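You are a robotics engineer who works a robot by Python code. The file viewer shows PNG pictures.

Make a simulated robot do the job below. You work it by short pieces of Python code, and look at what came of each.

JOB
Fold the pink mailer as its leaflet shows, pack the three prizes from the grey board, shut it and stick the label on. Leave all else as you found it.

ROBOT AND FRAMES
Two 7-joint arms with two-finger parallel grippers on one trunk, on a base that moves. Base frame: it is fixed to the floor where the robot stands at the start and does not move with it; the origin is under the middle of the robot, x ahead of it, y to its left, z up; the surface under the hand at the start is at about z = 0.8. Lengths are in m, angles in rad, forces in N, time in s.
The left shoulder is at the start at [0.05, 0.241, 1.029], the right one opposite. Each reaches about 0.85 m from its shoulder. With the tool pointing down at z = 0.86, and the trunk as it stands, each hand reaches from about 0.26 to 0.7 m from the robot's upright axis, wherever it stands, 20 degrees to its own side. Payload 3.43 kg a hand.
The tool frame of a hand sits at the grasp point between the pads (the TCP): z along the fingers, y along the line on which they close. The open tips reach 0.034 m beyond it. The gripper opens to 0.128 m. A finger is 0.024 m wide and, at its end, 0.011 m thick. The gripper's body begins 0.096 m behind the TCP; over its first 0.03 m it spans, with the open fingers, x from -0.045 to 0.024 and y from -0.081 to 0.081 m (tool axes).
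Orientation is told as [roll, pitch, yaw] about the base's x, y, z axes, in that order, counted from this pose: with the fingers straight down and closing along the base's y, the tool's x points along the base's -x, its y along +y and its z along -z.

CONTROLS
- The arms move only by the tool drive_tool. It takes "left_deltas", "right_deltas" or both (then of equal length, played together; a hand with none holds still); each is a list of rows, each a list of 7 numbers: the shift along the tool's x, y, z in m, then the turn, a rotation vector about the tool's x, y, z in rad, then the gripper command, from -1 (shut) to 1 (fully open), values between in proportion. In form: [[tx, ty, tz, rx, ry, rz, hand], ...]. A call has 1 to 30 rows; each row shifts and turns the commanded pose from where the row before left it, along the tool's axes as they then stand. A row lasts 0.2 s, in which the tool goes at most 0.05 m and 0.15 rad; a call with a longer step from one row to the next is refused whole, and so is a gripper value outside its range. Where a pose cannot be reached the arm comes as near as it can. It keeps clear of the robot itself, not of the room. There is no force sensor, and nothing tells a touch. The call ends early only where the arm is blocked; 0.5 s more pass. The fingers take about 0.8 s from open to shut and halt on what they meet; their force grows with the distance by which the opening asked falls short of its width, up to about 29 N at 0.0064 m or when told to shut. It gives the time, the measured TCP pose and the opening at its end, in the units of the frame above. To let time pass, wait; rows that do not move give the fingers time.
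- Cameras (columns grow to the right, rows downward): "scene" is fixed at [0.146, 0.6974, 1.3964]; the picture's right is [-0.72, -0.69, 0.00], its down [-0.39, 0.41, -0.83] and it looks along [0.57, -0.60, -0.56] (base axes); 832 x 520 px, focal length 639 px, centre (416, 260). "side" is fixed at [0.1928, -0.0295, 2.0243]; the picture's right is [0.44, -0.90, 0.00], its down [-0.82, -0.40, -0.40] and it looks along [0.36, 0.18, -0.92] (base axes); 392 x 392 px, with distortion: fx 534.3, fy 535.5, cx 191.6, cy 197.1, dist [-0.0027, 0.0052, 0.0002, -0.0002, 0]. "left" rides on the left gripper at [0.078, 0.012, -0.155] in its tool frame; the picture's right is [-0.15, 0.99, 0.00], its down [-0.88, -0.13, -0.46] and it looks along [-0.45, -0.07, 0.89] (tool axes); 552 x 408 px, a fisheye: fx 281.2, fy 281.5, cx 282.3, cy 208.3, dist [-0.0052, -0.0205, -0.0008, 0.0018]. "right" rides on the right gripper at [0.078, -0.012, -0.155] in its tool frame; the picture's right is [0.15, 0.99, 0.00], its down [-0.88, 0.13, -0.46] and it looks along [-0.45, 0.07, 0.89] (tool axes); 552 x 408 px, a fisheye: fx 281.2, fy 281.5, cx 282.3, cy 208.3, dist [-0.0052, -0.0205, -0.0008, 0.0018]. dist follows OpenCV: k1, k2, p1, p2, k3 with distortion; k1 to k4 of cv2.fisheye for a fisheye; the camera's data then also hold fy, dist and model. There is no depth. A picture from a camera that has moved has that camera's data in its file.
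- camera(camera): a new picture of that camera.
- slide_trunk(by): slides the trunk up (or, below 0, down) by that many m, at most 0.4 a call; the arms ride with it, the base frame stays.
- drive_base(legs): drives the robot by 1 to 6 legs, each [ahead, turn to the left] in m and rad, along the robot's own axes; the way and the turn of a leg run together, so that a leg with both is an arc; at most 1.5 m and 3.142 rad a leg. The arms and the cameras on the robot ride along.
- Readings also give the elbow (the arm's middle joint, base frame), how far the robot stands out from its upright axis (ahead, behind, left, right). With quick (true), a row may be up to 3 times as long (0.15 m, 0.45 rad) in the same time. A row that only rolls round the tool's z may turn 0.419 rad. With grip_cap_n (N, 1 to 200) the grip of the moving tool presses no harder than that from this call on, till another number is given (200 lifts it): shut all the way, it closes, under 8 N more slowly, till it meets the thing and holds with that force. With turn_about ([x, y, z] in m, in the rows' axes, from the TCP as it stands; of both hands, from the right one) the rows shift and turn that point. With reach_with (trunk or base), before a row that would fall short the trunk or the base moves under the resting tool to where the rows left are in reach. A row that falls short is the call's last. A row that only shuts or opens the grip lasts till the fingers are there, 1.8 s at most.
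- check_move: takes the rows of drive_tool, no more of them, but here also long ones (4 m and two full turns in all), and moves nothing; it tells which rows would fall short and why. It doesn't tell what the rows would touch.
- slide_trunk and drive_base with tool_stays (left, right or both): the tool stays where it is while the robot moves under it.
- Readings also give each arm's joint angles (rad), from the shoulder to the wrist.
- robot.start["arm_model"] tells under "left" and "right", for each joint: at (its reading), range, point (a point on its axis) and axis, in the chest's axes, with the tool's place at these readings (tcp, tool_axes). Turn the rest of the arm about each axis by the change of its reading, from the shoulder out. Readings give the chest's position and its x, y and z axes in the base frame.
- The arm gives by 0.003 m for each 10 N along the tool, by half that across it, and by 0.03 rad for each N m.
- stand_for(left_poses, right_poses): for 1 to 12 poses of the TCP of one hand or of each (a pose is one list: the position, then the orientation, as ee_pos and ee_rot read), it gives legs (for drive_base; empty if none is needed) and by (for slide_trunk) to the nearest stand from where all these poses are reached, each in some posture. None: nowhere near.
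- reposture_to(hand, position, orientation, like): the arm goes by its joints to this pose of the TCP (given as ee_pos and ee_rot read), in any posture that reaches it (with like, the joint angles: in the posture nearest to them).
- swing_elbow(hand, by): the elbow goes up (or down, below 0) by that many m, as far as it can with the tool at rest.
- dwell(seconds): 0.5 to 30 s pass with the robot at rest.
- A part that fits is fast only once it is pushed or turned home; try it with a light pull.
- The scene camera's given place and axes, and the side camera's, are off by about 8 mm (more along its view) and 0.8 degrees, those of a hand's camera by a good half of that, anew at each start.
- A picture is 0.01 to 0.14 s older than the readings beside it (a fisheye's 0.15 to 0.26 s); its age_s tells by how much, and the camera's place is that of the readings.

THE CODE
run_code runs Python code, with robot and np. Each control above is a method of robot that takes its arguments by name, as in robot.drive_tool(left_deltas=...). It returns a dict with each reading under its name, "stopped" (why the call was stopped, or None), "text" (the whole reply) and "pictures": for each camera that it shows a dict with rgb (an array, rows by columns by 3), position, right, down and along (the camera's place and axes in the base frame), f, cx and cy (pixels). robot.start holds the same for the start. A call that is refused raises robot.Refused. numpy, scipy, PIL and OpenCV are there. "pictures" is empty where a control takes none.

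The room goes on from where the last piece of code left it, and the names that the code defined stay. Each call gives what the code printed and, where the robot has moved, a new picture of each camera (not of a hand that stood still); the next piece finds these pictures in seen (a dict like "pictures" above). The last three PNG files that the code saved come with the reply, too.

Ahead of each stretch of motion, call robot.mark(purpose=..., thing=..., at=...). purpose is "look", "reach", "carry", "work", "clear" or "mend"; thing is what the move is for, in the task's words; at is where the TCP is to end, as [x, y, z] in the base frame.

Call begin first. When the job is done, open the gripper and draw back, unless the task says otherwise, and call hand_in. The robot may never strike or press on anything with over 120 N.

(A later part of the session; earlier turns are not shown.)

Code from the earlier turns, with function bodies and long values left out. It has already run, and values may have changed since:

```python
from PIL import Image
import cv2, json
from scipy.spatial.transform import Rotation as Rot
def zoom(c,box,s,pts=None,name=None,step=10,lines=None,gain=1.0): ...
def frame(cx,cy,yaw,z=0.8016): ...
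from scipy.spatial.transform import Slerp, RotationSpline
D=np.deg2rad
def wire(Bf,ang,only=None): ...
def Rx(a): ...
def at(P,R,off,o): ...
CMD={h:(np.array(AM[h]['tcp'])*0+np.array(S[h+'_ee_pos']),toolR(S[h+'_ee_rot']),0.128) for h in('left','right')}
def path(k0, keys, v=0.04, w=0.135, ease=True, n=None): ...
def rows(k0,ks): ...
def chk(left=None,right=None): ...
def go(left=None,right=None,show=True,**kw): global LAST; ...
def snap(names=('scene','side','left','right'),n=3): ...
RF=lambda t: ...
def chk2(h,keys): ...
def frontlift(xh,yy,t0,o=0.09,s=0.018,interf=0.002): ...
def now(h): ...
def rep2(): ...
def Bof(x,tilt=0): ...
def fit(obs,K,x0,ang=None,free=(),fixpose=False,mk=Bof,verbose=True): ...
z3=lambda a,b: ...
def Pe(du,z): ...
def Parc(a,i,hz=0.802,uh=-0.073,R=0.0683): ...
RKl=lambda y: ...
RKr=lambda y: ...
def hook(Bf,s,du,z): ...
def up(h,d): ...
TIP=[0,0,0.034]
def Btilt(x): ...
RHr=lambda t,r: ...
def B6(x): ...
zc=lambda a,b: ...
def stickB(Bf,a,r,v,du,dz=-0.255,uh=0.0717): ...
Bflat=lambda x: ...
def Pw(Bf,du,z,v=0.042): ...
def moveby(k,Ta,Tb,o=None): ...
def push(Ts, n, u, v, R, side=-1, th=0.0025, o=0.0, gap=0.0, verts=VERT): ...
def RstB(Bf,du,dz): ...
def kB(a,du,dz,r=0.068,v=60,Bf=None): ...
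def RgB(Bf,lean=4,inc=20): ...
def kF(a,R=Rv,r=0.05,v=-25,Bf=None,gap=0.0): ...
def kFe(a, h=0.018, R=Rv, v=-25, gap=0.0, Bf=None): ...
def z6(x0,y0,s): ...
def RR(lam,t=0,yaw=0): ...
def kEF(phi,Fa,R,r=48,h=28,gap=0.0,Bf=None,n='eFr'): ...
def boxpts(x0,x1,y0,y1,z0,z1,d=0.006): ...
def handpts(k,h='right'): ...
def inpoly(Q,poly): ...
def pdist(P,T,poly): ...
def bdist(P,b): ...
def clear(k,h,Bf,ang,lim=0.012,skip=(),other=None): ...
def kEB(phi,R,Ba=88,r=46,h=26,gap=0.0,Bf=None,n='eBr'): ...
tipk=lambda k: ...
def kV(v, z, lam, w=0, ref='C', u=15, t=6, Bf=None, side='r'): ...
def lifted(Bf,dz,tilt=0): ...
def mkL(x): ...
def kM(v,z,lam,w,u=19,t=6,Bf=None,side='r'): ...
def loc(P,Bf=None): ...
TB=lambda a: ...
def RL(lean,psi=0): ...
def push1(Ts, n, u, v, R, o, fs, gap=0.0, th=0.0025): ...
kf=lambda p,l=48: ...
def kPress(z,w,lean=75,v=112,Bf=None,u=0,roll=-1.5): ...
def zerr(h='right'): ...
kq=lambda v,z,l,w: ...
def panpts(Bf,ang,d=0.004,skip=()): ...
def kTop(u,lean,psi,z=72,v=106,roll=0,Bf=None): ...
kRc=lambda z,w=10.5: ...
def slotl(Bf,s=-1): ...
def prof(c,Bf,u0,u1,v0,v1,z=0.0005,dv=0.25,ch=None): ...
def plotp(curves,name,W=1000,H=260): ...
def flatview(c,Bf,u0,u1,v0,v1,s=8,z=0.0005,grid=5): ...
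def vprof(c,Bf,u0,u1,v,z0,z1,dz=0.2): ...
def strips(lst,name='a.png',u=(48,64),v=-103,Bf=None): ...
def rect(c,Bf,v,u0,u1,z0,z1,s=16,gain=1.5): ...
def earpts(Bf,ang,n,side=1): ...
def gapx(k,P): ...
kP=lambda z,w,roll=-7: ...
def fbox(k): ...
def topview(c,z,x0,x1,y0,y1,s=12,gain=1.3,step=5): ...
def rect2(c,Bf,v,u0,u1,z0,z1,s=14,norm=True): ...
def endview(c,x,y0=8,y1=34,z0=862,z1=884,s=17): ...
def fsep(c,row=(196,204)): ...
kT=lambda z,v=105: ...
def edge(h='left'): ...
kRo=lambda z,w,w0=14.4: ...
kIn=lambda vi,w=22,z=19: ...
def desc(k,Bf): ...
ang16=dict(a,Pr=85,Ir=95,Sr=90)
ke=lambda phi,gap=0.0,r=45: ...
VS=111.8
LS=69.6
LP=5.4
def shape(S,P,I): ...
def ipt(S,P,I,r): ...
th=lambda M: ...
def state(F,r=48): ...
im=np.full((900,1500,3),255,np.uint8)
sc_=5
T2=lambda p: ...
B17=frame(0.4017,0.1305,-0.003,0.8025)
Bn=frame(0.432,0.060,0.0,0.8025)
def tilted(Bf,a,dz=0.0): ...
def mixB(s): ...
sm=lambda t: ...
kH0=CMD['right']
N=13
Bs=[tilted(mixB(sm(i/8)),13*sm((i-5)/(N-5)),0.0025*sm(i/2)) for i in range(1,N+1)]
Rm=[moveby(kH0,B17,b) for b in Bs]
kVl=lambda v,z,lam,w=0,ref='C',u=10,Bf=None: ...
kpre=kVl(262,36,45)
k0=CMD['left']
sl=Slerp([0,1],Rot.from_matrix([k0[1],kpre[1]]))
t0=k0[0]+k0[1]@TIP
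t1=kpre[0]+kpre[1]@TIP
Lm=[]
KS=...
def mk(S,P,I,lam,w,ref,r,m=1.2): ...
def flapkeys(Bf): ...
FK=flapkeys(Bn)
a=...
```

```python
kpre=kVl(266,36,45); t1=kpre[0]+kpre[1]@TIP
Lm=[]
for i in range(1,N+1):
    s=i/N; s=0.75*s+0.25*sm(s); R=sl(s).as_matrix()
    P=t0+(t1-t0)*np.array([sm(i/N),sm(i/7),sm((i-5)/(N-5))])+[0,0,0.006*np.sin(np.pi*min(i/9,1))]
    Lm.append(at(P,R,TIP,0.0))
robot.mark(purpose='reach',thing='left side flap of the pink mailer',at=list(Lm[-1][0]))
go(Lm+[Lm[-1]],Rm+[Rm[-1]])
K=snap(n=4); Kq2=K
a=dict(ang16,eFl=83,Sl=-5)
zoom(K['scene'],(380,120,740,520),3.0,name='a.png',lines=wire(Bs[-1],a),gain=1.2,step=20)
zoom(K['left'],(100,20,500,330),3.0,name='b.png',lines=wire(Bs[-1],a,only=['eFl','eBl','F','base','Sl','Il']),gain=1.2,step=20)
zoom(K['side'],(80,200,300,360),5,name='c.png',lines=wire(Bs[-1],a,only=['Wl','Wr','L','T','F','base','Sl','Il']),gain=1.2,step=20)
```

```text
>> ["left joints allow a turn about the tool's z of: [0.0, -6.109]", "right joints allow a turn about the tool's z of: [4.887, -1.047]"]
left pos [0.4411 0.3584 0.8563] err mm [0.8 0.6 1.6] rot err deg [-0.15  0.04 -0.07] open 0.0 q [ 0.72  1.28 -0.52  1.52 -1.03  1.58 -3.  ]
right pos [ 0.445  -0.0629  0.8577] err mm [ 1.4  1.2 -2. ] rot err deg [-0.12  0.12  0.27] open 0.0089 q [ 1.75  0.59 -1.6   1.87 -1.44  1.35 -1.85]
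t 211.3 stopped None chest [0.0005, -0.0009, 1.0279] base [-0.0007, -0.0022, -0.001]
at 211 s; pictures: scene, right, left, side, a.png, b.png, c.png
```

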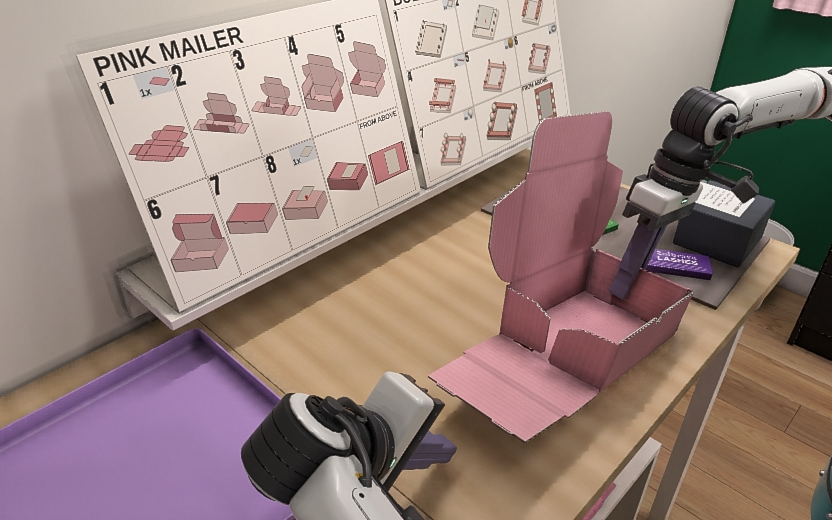

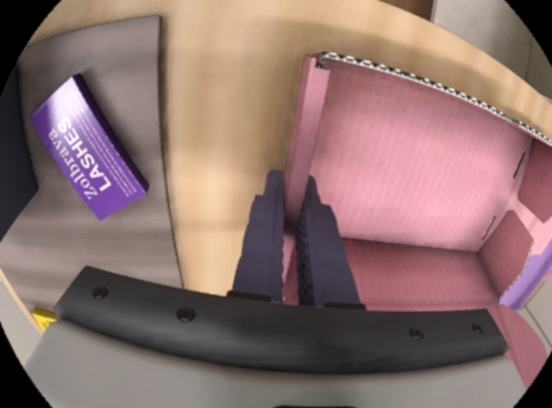

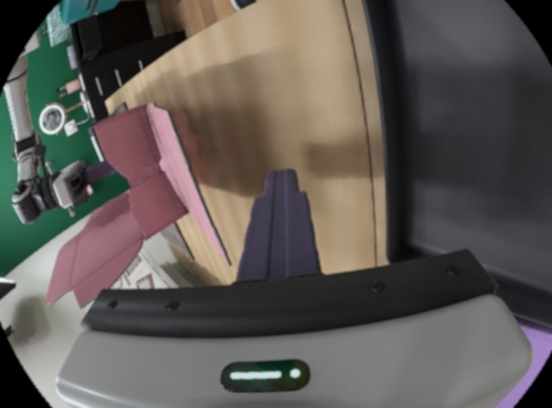

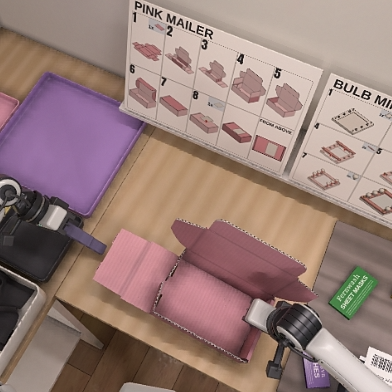

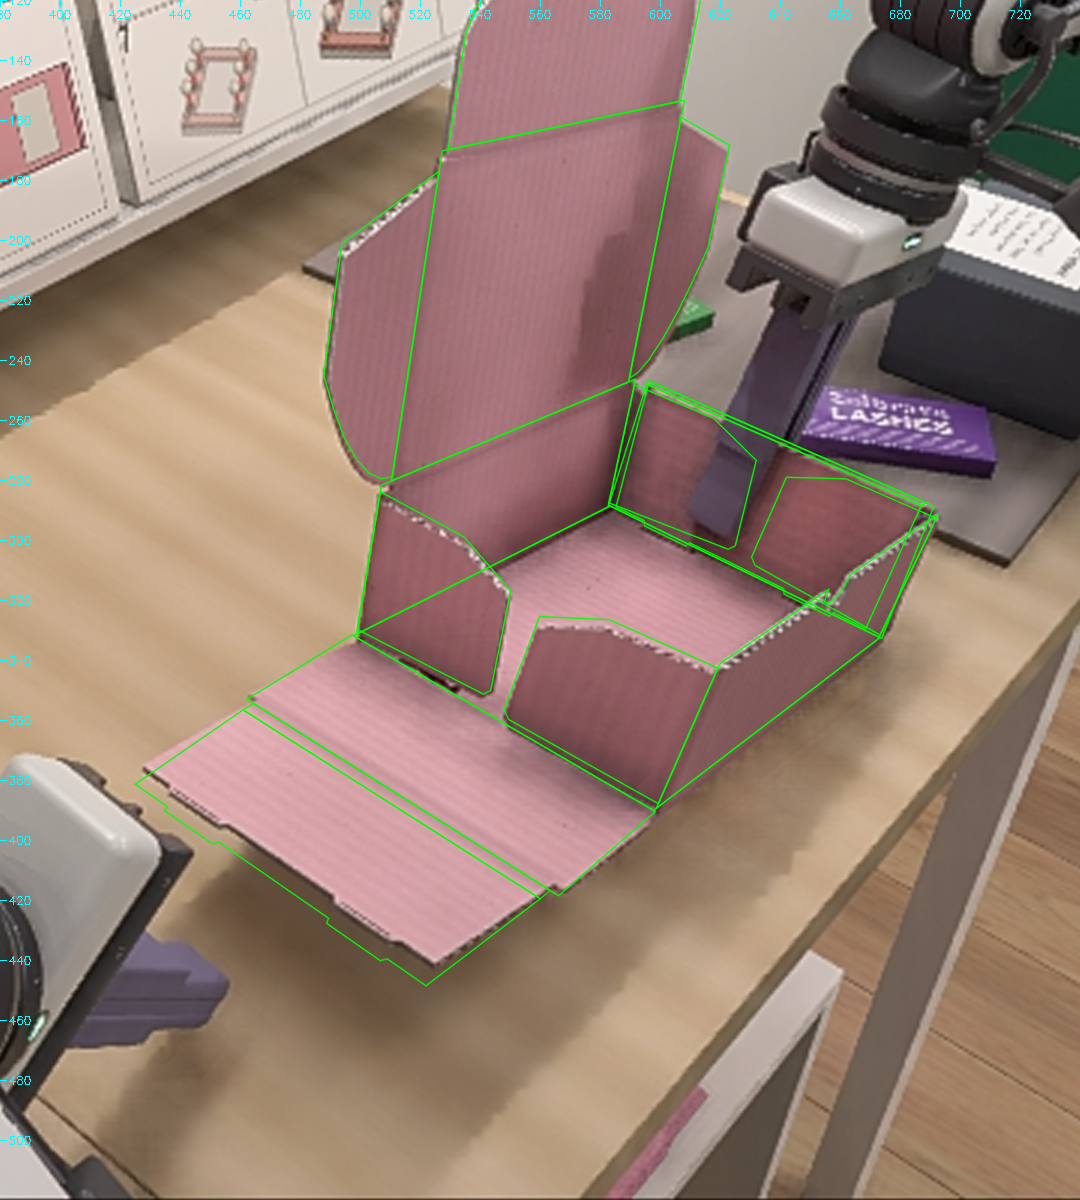

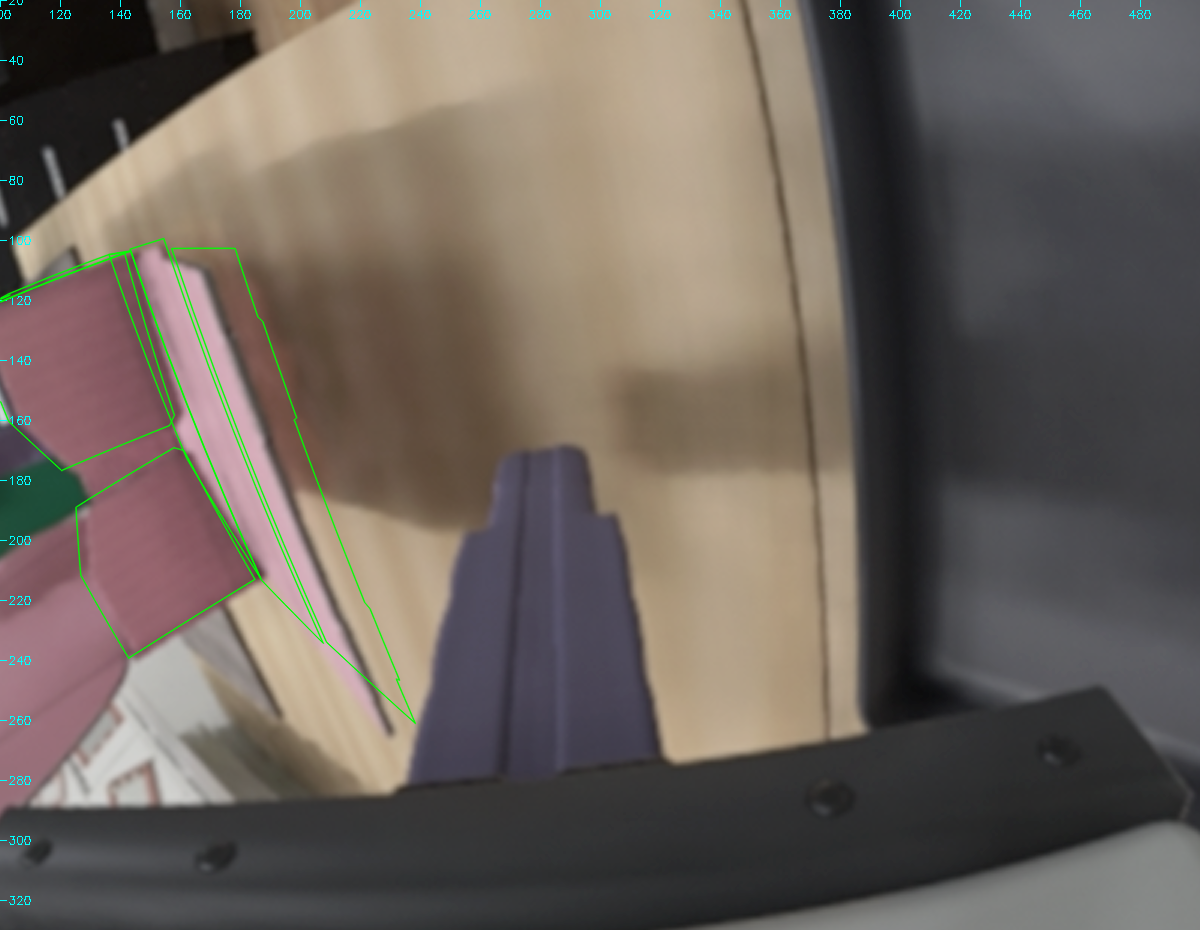

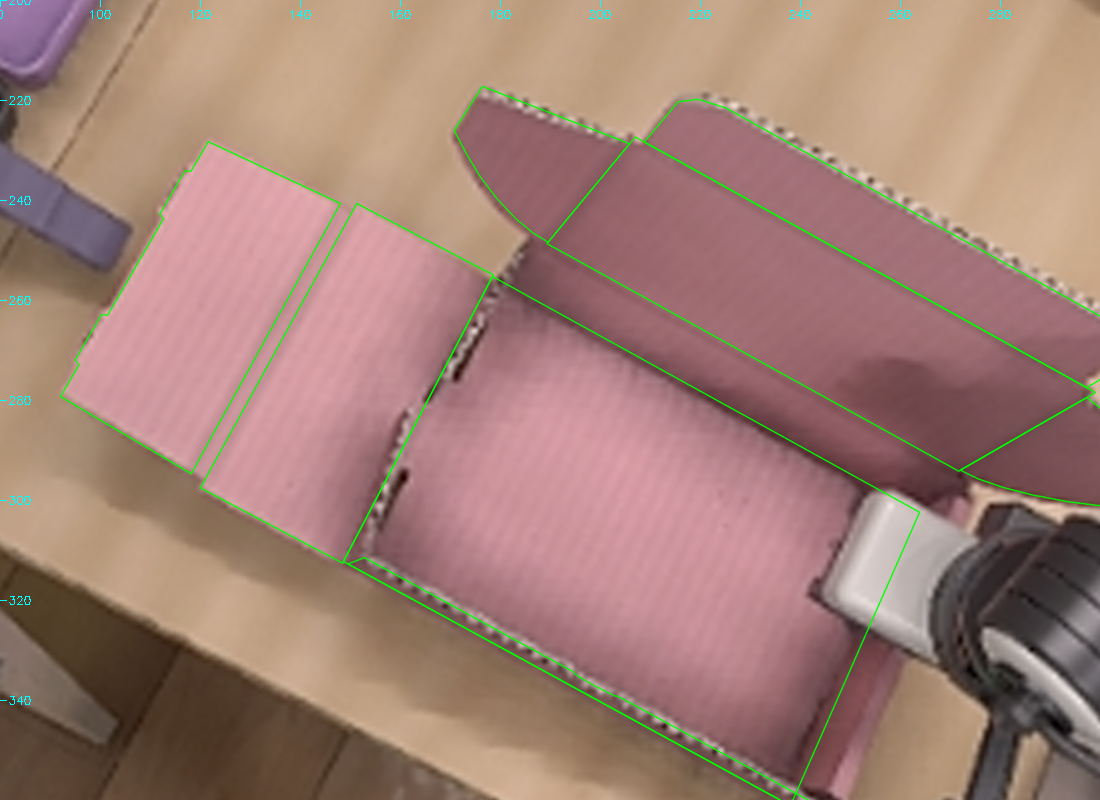

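```python
L1=[kVl(256,37,45),kVl(240,40,45),kVl(229,42,45),kVl(226,44,45),kVl(225,46,45),kVl(224,49,45)]
L2=path(L1[-1],FK[1:4],v=0.022,ease=False)
L=L1+L2
L=[(p,R,L[min(i+1,len(L)-1)][2]) for i,(p,R,o) in enumerate(L)]+[L[-1]]
Rm=[moveby(kH0,B17,tilted(Bn,13*(1-sm((i-2)/6)),0.0025*(1-sm((i-5)/3)))) for i in range(1,9)]
robot.mark(purpose='work',thing='left side wall of the pink mailer',at=list(L[-1][0]))
go(L,Rm)
K=snap(n=4); Kq3=K
a=dict(ang16,eFl=86,Sl=70,Pl=17,Il=15)
zoom(K['scene'],(380,120,740,520),3.0,name='a.png',lines=wire(Bn,a),gain=1.2,step=20)
zoom(K['right'],(280,20,552,340),3.5,name='b.png',lines=wire(Bn,a,only=['eFl','eBl','F','base','Sl','Il']),gain=1.2,step=20)
zoom(K['side'],(80,200,300,360),5,name='c.png',lines=wire(Bn,a,only=['Wl','Wr','L','T','F','base','Sl','Il']),gain=1.2,step=20)
```

```text
>> ["left joints allow a turn about the tool's z of: [0.524, -5.76]", "right joints allow a turn about the tool's z of: [5.236, -1.222]"]
left pos [0.4407 0.2366 0.9221] err mm [-1.7  1.7  1.8] rot err deg [ 0.3  -0.07  0.26] open 0.0478 q [ 0.88  1.13 -0.53  1.78 -1.08  1.49 -2.59]
right pos [ 0.4457 -0.0506  0.8582] err mm [ 2.1  0.6 -0.1] rot err deg [-0.11  0.04  0.36] open 0.0089 q [ 1.81  0.38 -1.66  1.75 -1.45  1.52 -1.78]
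t 214.0 stopped None chest [0.0005, -0.0008, 1.0279] base [-0.0007, -0.0022, -0.001]
at 214 s; pictures: scene, right, left, side, a.png, b.png, c.png
```

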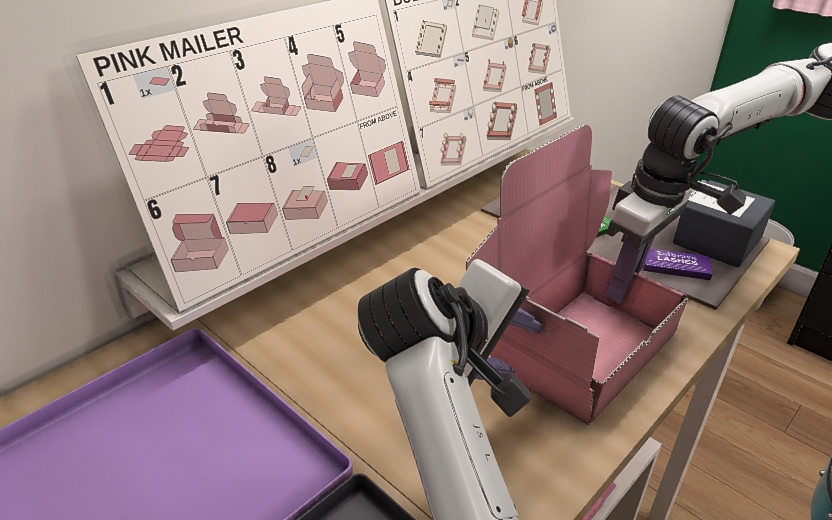

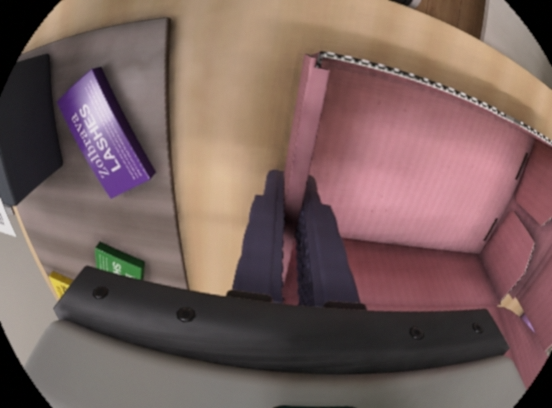

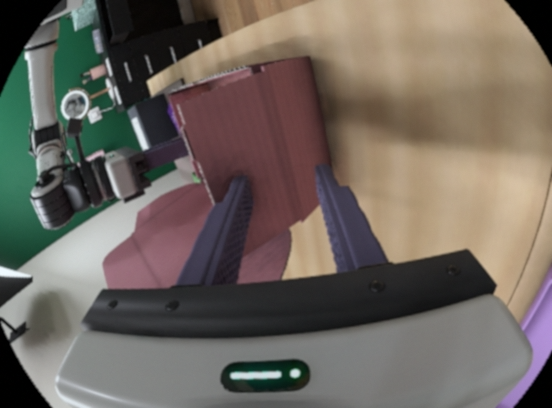

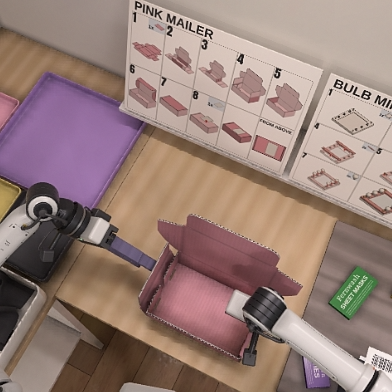

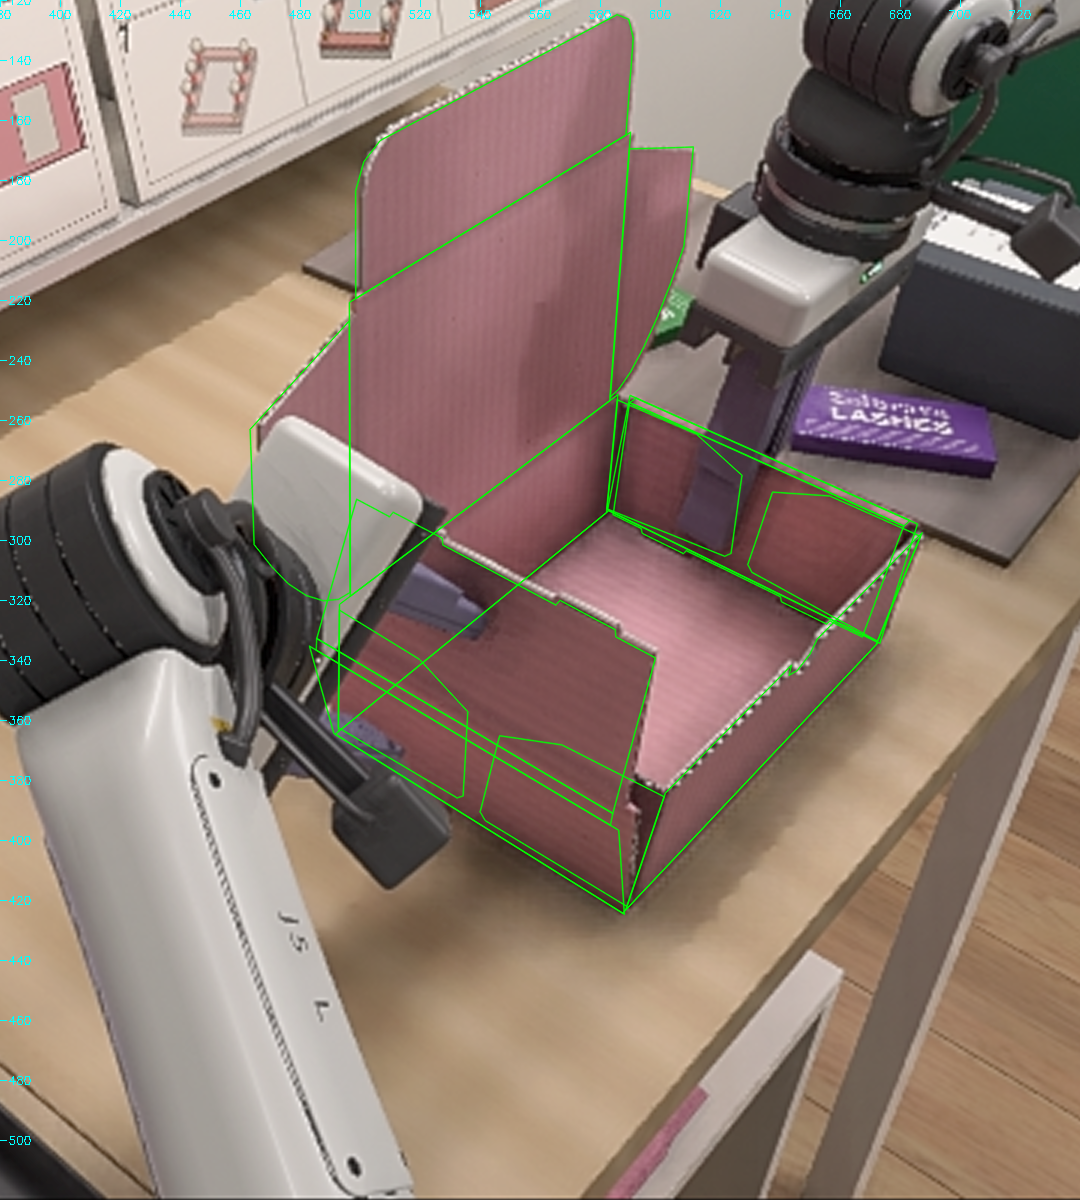

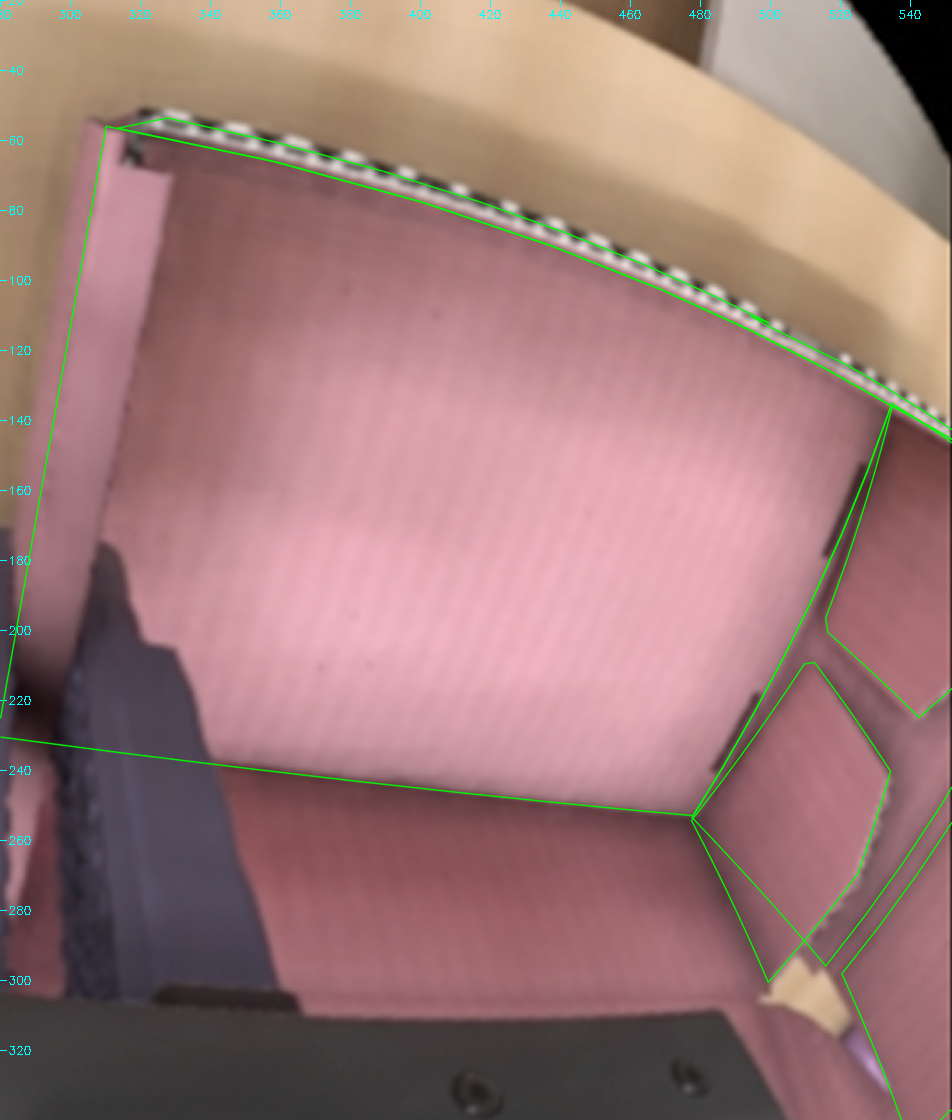

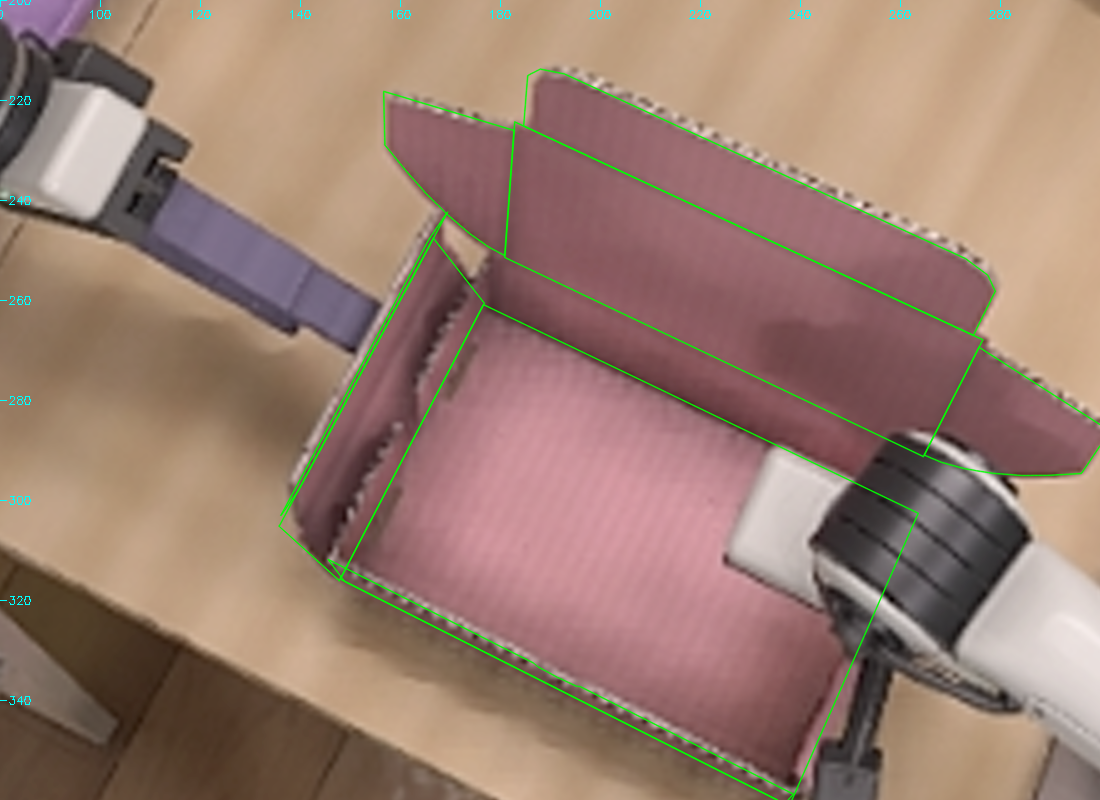

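```python
L=path(CMD['left'],FK[4:8],v=0.016,w=0.1,ease=False)
o=[k[2] for k in L]
L=[(p,R,max(o[i],o[min(i+1,len(L)-1)])) for i,(p,R,_) in enumerate(L)]+[L[-1]]
for k in L: print(loc(k[0]+k[1]@np.array([0,-k[2]/2,0.034]),Bn),loc(k[0]+k[1]@np.array([0,k[2]/2,0.034]),Bn),round(k[2]*1000))
robot.mark(purpose='work',thing='left inner wall of the pink mailer',at=list(L[-1][0]))
go(L,None)
K=snap(n=4); Kq4=K
a=dict(ang16,eFl=88,Sl=88,Pl=46,Il=45)
zoom(K['scene'],(460,250,720,450),4.5,name='a.png',lines=wire(Bn,a,only=['F','base','Sl','Il','Pl']),gain=1.2,step=20)
zoom(K['left'],(120,20,420,300),3.8,name='b.png',lines=wire(Bn,a,only=['F','Sl','Il','Pl']),gain=1.3,step=20)
zoom(K['left'],(120,20,420,300),3.8,name='c.png',gain=1.3,step=20)
```

```text
[ 10.9 116.4 114.9] [ 15.5 153.7  71. ] 58
[ 10.9 102.6 112.2] [ 15.6 139.2  67.7] 58
[ 10.6  88.4 108.1] [ 15.1 124.2  64.8] 56
[  9.8  77.2 102.5] [ 14.4 116.4  58.8] 59
[10.  72.9 91.3] [ 14.2 115.8  51.2] 59
[10.  70.  82.8] [ 13.8 115.9  47. ] 58
[10.  69.5 75.4] [ 13.1 115.8  45.5] 55
[10.  69.5 75.4] [ 13.1 115.8  45.5] 55
>> ["left joints allow a turn about the tool's z of: [0.698, -5.236]"]
left pos [0.441  0.1707 0.8936] err mm [ 0.4 -0.5  2.3] rot err deg [-0.06 -0.02 -0.18] open 0.0552 q [ 1.08  0.94 -0.73  1.93 -1.4   1.56 -2.26]
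right pos [ 0.4457 -0.0505  0.8583] err mm [ 2.1  0.7 -0. ] rot err deg [-0.23 -0.24  0.17] open 0.0089 q [ 1.82  0.38 -1.66  1.75 -1.45  1.52 -1.78]
t 215.9 stopped None chest [0.0004, -0.001, 1.0279] base [-0.0007, -0.0022, -0.001]
at 216 s; pictures: scene, left, side, a.png, b.png, c.png
```

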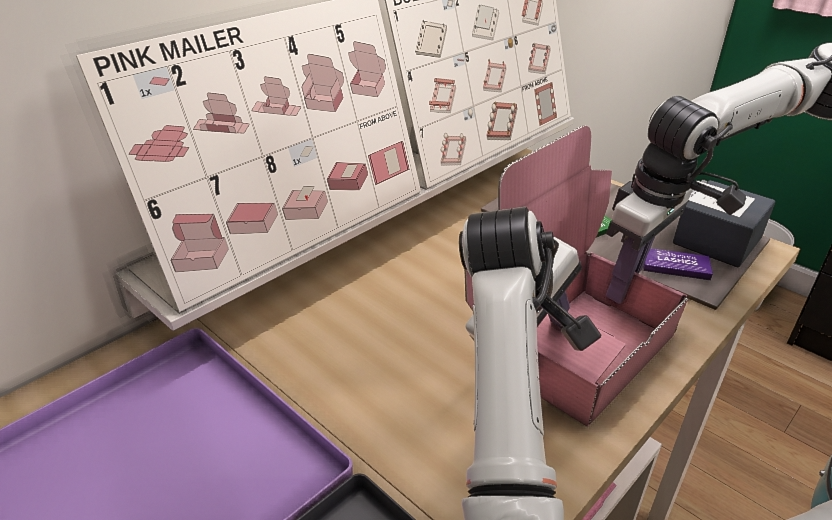

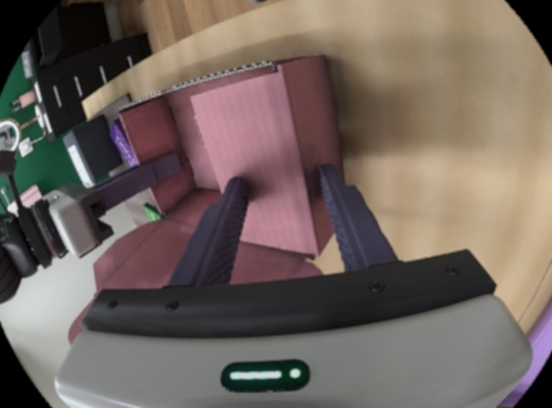

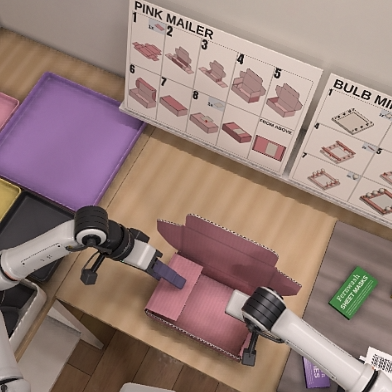

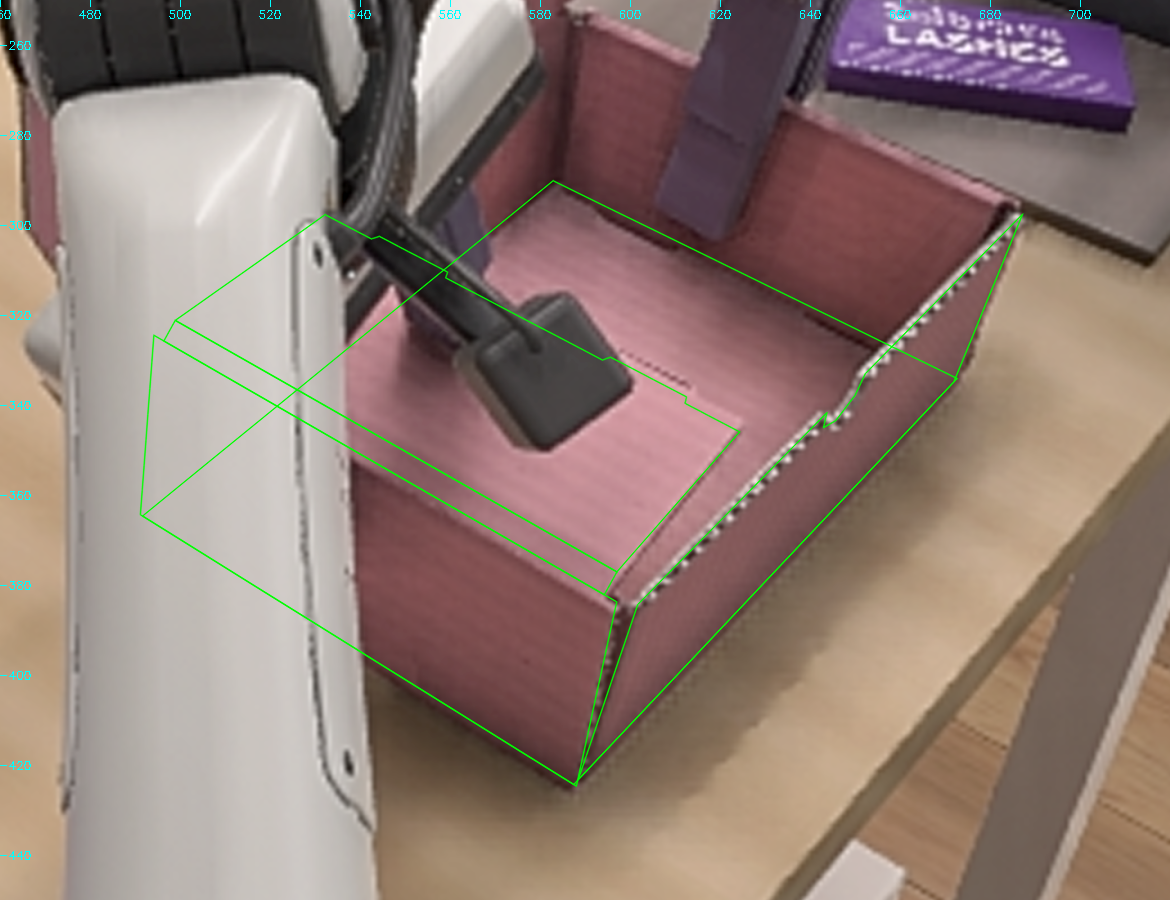

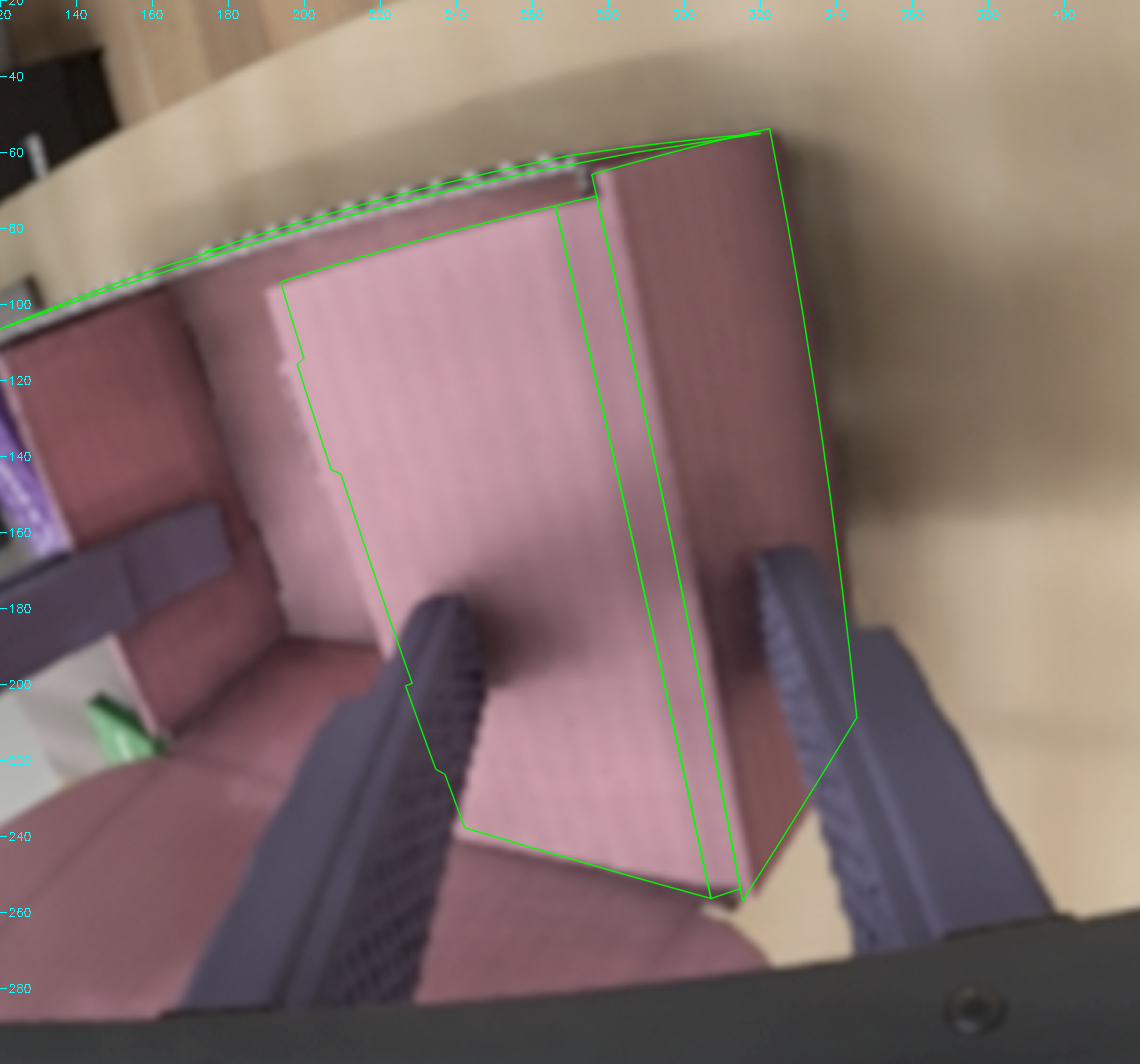

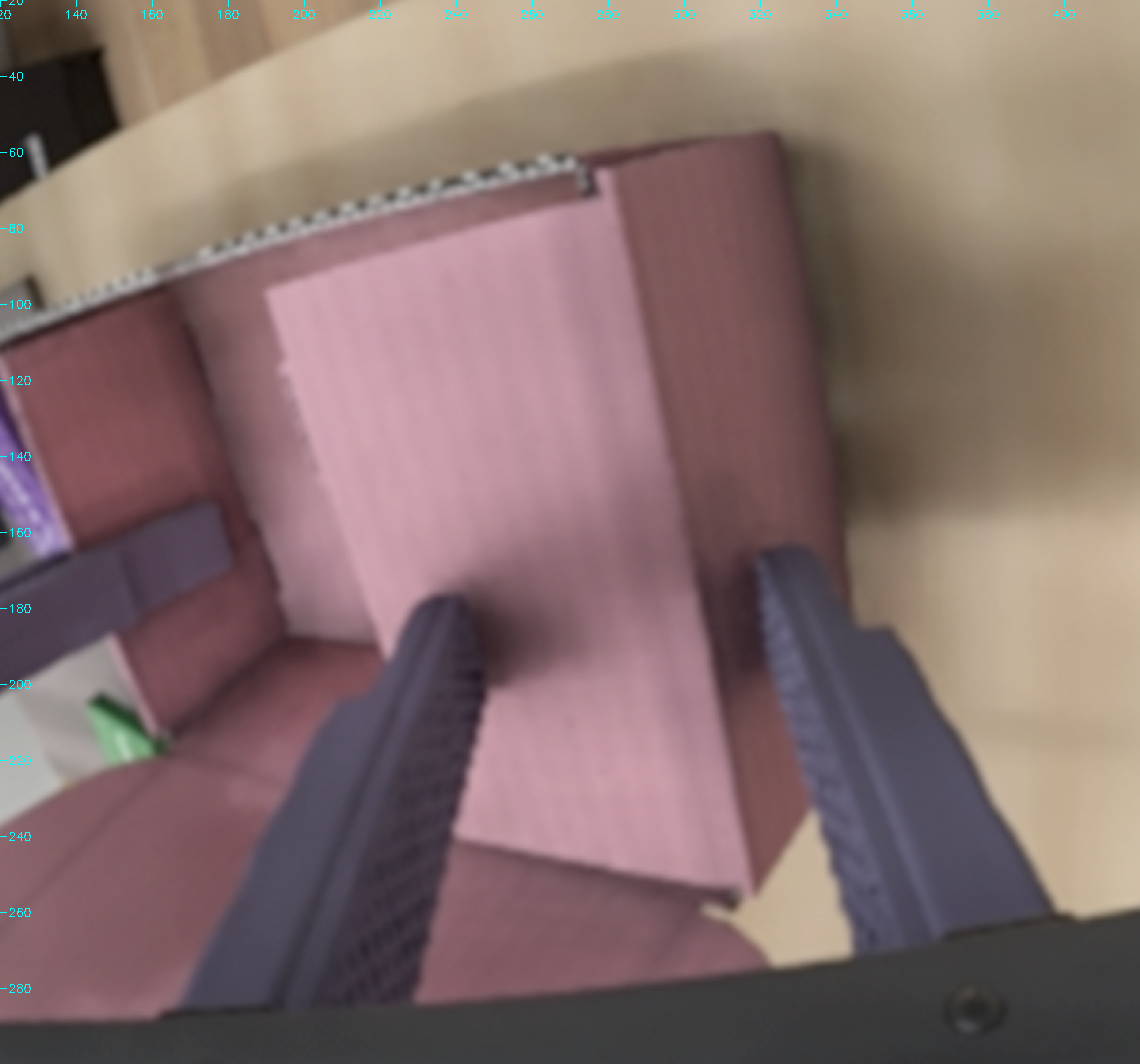

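```python
def kQ(S,P,I,lam,r,m=1.0,Bf=None):
    c=ipt(S,P,I,r)
    ov=VS+1.25+m+(LS*0.6*np.cos(D(S)) if lam>=0 else LS*np.cos(D(S))+(70-c[1])*np.tan(D(-lam)))
    w=(ov-c[0])/np.cos(D(lam)); return kVl(c[0],c[1],lam,w,'Q',Bf=Bf)
ks=[kQ(88,58,54,23,43),kQ(88,72,63,13,47),kQ(88.5,83,72,5,51),kQ(89,85,79,0,52),kQ(89.5,80,90,-3,51.5)]
L=path(CMD['left'],ks,v=0.012,w=0.09,ease=False)
o=[k[2] for k in L]
L=[(p,R,(o[i]+o[min(i+1,len(L)-1)])/2) for i,(p,R,_) in enumerate(L)]+[L[-1]]
a=dict(ang16,eFl=90,Sl=89,Pl=80,Il=90)
for k in L: print(loc(k[0]+k[1]@np.array([0,-k[2]/2,0.034]),Bn),loc(k[0]+k[1]@np.array([0,k[2]/2,0.034]),Bn),round(k[2]*1000,1),clear(k,'left',Bn,a,other=CMD['right'],skip=('Sl','Pl','Il','eBl','eFl')))
robot.mark(purpose='work',thing='left inner wall of the pink mailer',at=list(L[-1][0]))
go(L,None)
K=snap(n=4); Kq5=K
zoom(K['scene'],(460,250,720,450),4.5,name='a.png',gain=1.2,step=20)
zoom(K['left'],(200,20,360,320),3.8,name='b.png',gain=1.3,step=20)
zoom(K['right'],(440,100,552,330),5,name='c.png',gain=1.4,step=20)
```

```text
[10.  69.1 67. ] [ 12.6 114.9  42.9] 51.8 
[10.  69.8 58.2] [ 12.  114.7  39.5] 48.7 
[10.  71.8 48.6] [ 11.4 114.2  35.3] 44.5 
[10.  76.4 38.8] [ 10.9 113.7  30.6] 38.2 
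[10.  83.2 28.5] [ 10.4 113.4  24.7] 30.4 
[10.  89.8 22.1] [ 10.1 113.4  21.2] 23.6 
[10.  96.5 20.2] [  9.9 117.3  21.3] 20.8 
[10.  96.5 20.2] [  9.9 117.3  21.3] 20.8 
>> ["left joints allow a turn about the tool's z of: [1.047, -4.887]"]
left pos [0.4381 0.1637 0.8607] err mm [-0.3 -1.4  3.7] rot err deg [-1.1  -0.25  0.11] open 0.0227 q [ 1.51  0.69 -1.27  1.94 -1.64  1.82 -1.92]
right pos [ 0.4454 -0.0492  0.8578] err mm [ 1.8  2.  -0.5] rot err deg [ 0.06 -0.13  0.2 ] open 0.0089 q [ 1.82  0.38 -1.66  1.75 -1.45  1.52 -1.78]
t 218.1 stopped None chest [0.0005, -0.0003, 1.027] base [-0.0007, -0.0022, -0.001]
at 218 s; pictures: scene, left, side, a.png, b.png, c.png
```

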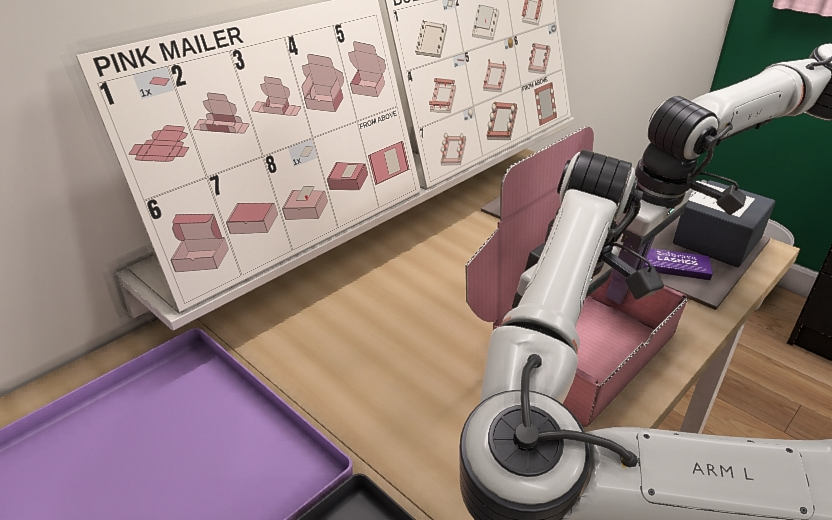

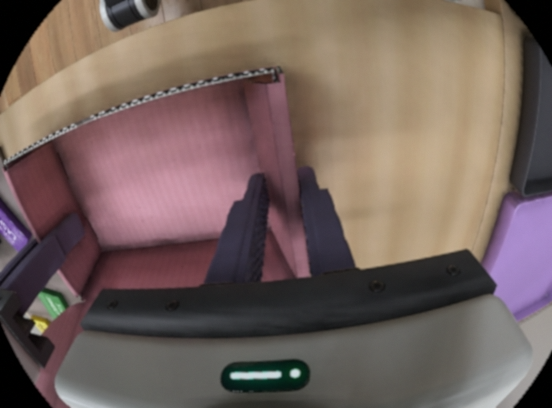

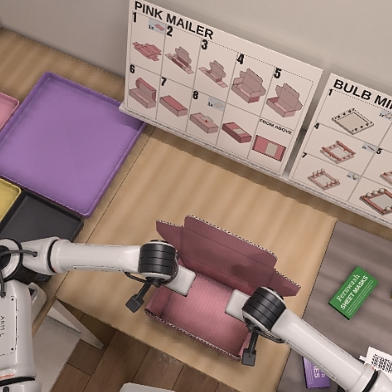

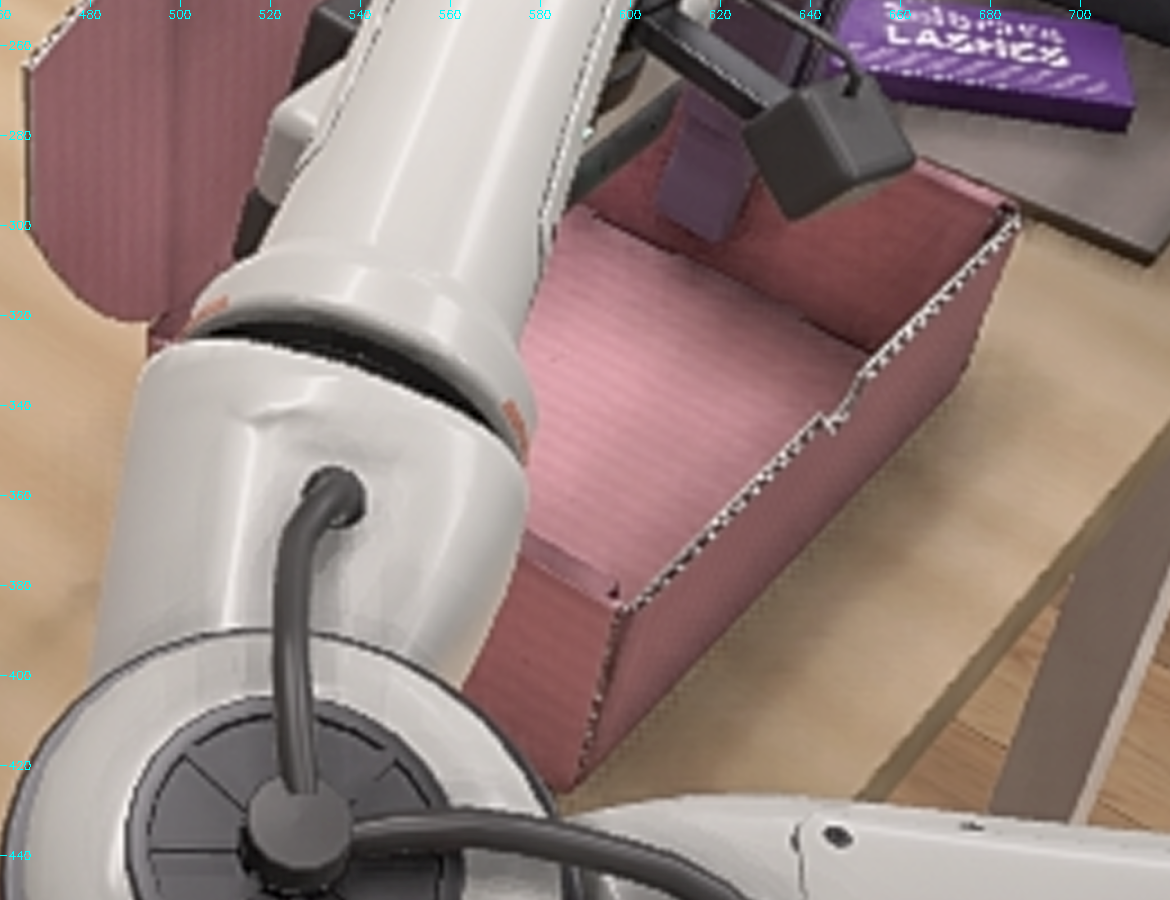

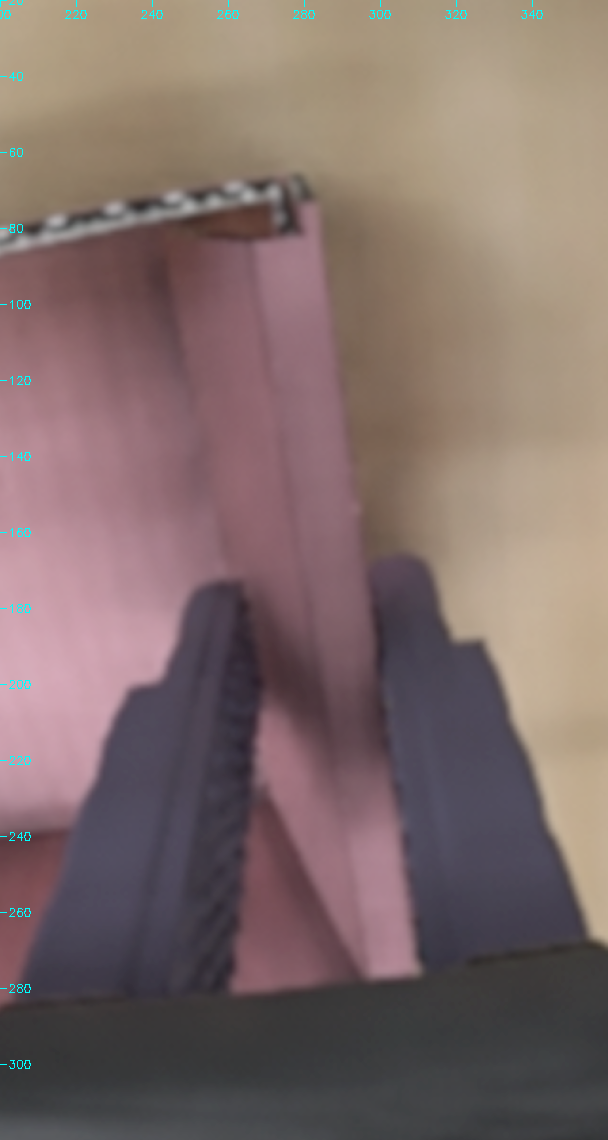

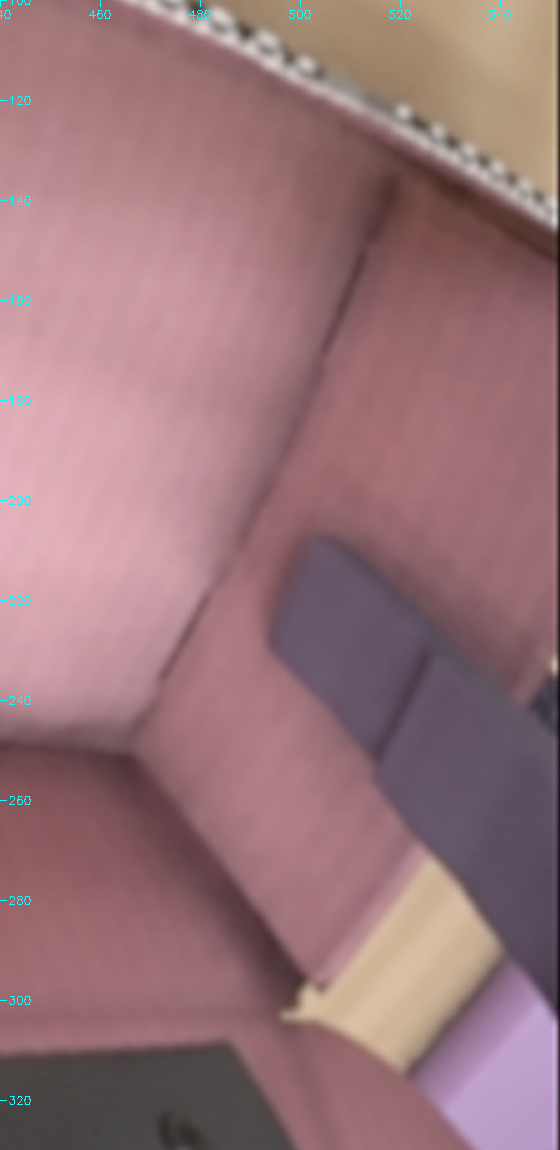

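```python
kLc=lambda z,w,lam=-5,vc=None,Bf=None: kM((113.05+(70-z)*np.tan(D(-lam))-w/2-0.8) if vc is None else vc,z,lam,w,u=10,Bf=Bn if Bf is None else Bf,side='l')
L=[kLc(23.5,20.8,-3.5),kLc(26,20.8,-4),kLc(27,17,-4.5),kLc(28,12.8),kLc(28,12.8),kLc(28,12.8),kLc(28,12.8)]
L[3]=(kLc(27.5,15)[0],L[3][1],0.0128)
p,R,_=CMD['right']; Rm=[(p,R,0.026)]
print([loc(k[0]+k[1]@TIP,Bn) for k in [CMD['left']]+L])
robot.mark(purpose='work',thing='left inner wall of the pink mailer',at=list(L[-1][0]))
go(L,Rm)
K=snap(n=6); Kq6=K
zoom(K['left'],(200,20,360,320),3.8,name='b.png',gain=1.3,step=20)
Image.fromarray(np.hstack([zoom(k['right'],(440,100,552,330),5,gain=1.4,step=20) for k in (Kq5,K)])).save('c.png')
Image.fromarray(np.hstack([zoom(k['scene'],(570,360,620,410),12,gain=1.2) for k in (Kq5,K)])).save('a.png')
```

```text
[array([  9.9, 106.9,  20.7]), array([ 10. , 104.7,  23.5]), array([ 10. , 104.9,  26. ]), array([ 10. , 107.1,  27. ]), array([ 10. , 108.5,  27.5]), array([ 10. , 109.5,  28. ]), array([ 10. , 109.5,  28. ]), array([ 10. , 109.5,  28. ])]
>> ["left joints allow a turn about the tool's z of: [1.047, -4.887]", "right joints allow a turn about the tool's z of: [5.236, -1.222]"]
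left pos [0.4397 0.1668 0.8677] err mm [1.2 0.2 3.5] rot err deg [-2.46 -0.24 -0.32] open 0.0156 q [ 1.64  0.71 -1.42  1.93 -1.57  1.74 -1.92]
right pos [ 0.444  -0.0495  0.8579] err mm [ 0.4  1.7 -0.4] rot err deg [ 0.06 -0.13  0.2 ] open 0.026 q [ 1.81  0.39 -1.66  1.76 -1.45  1.51 -1.78]
t 220.0 stopped None chest [-0.0011, 0.0001, 1.0285] base [-0.0007, -0.0021, -0.001]
at 220 s; pictures: scene, right, left, side, b.png, c.png, a.png
```

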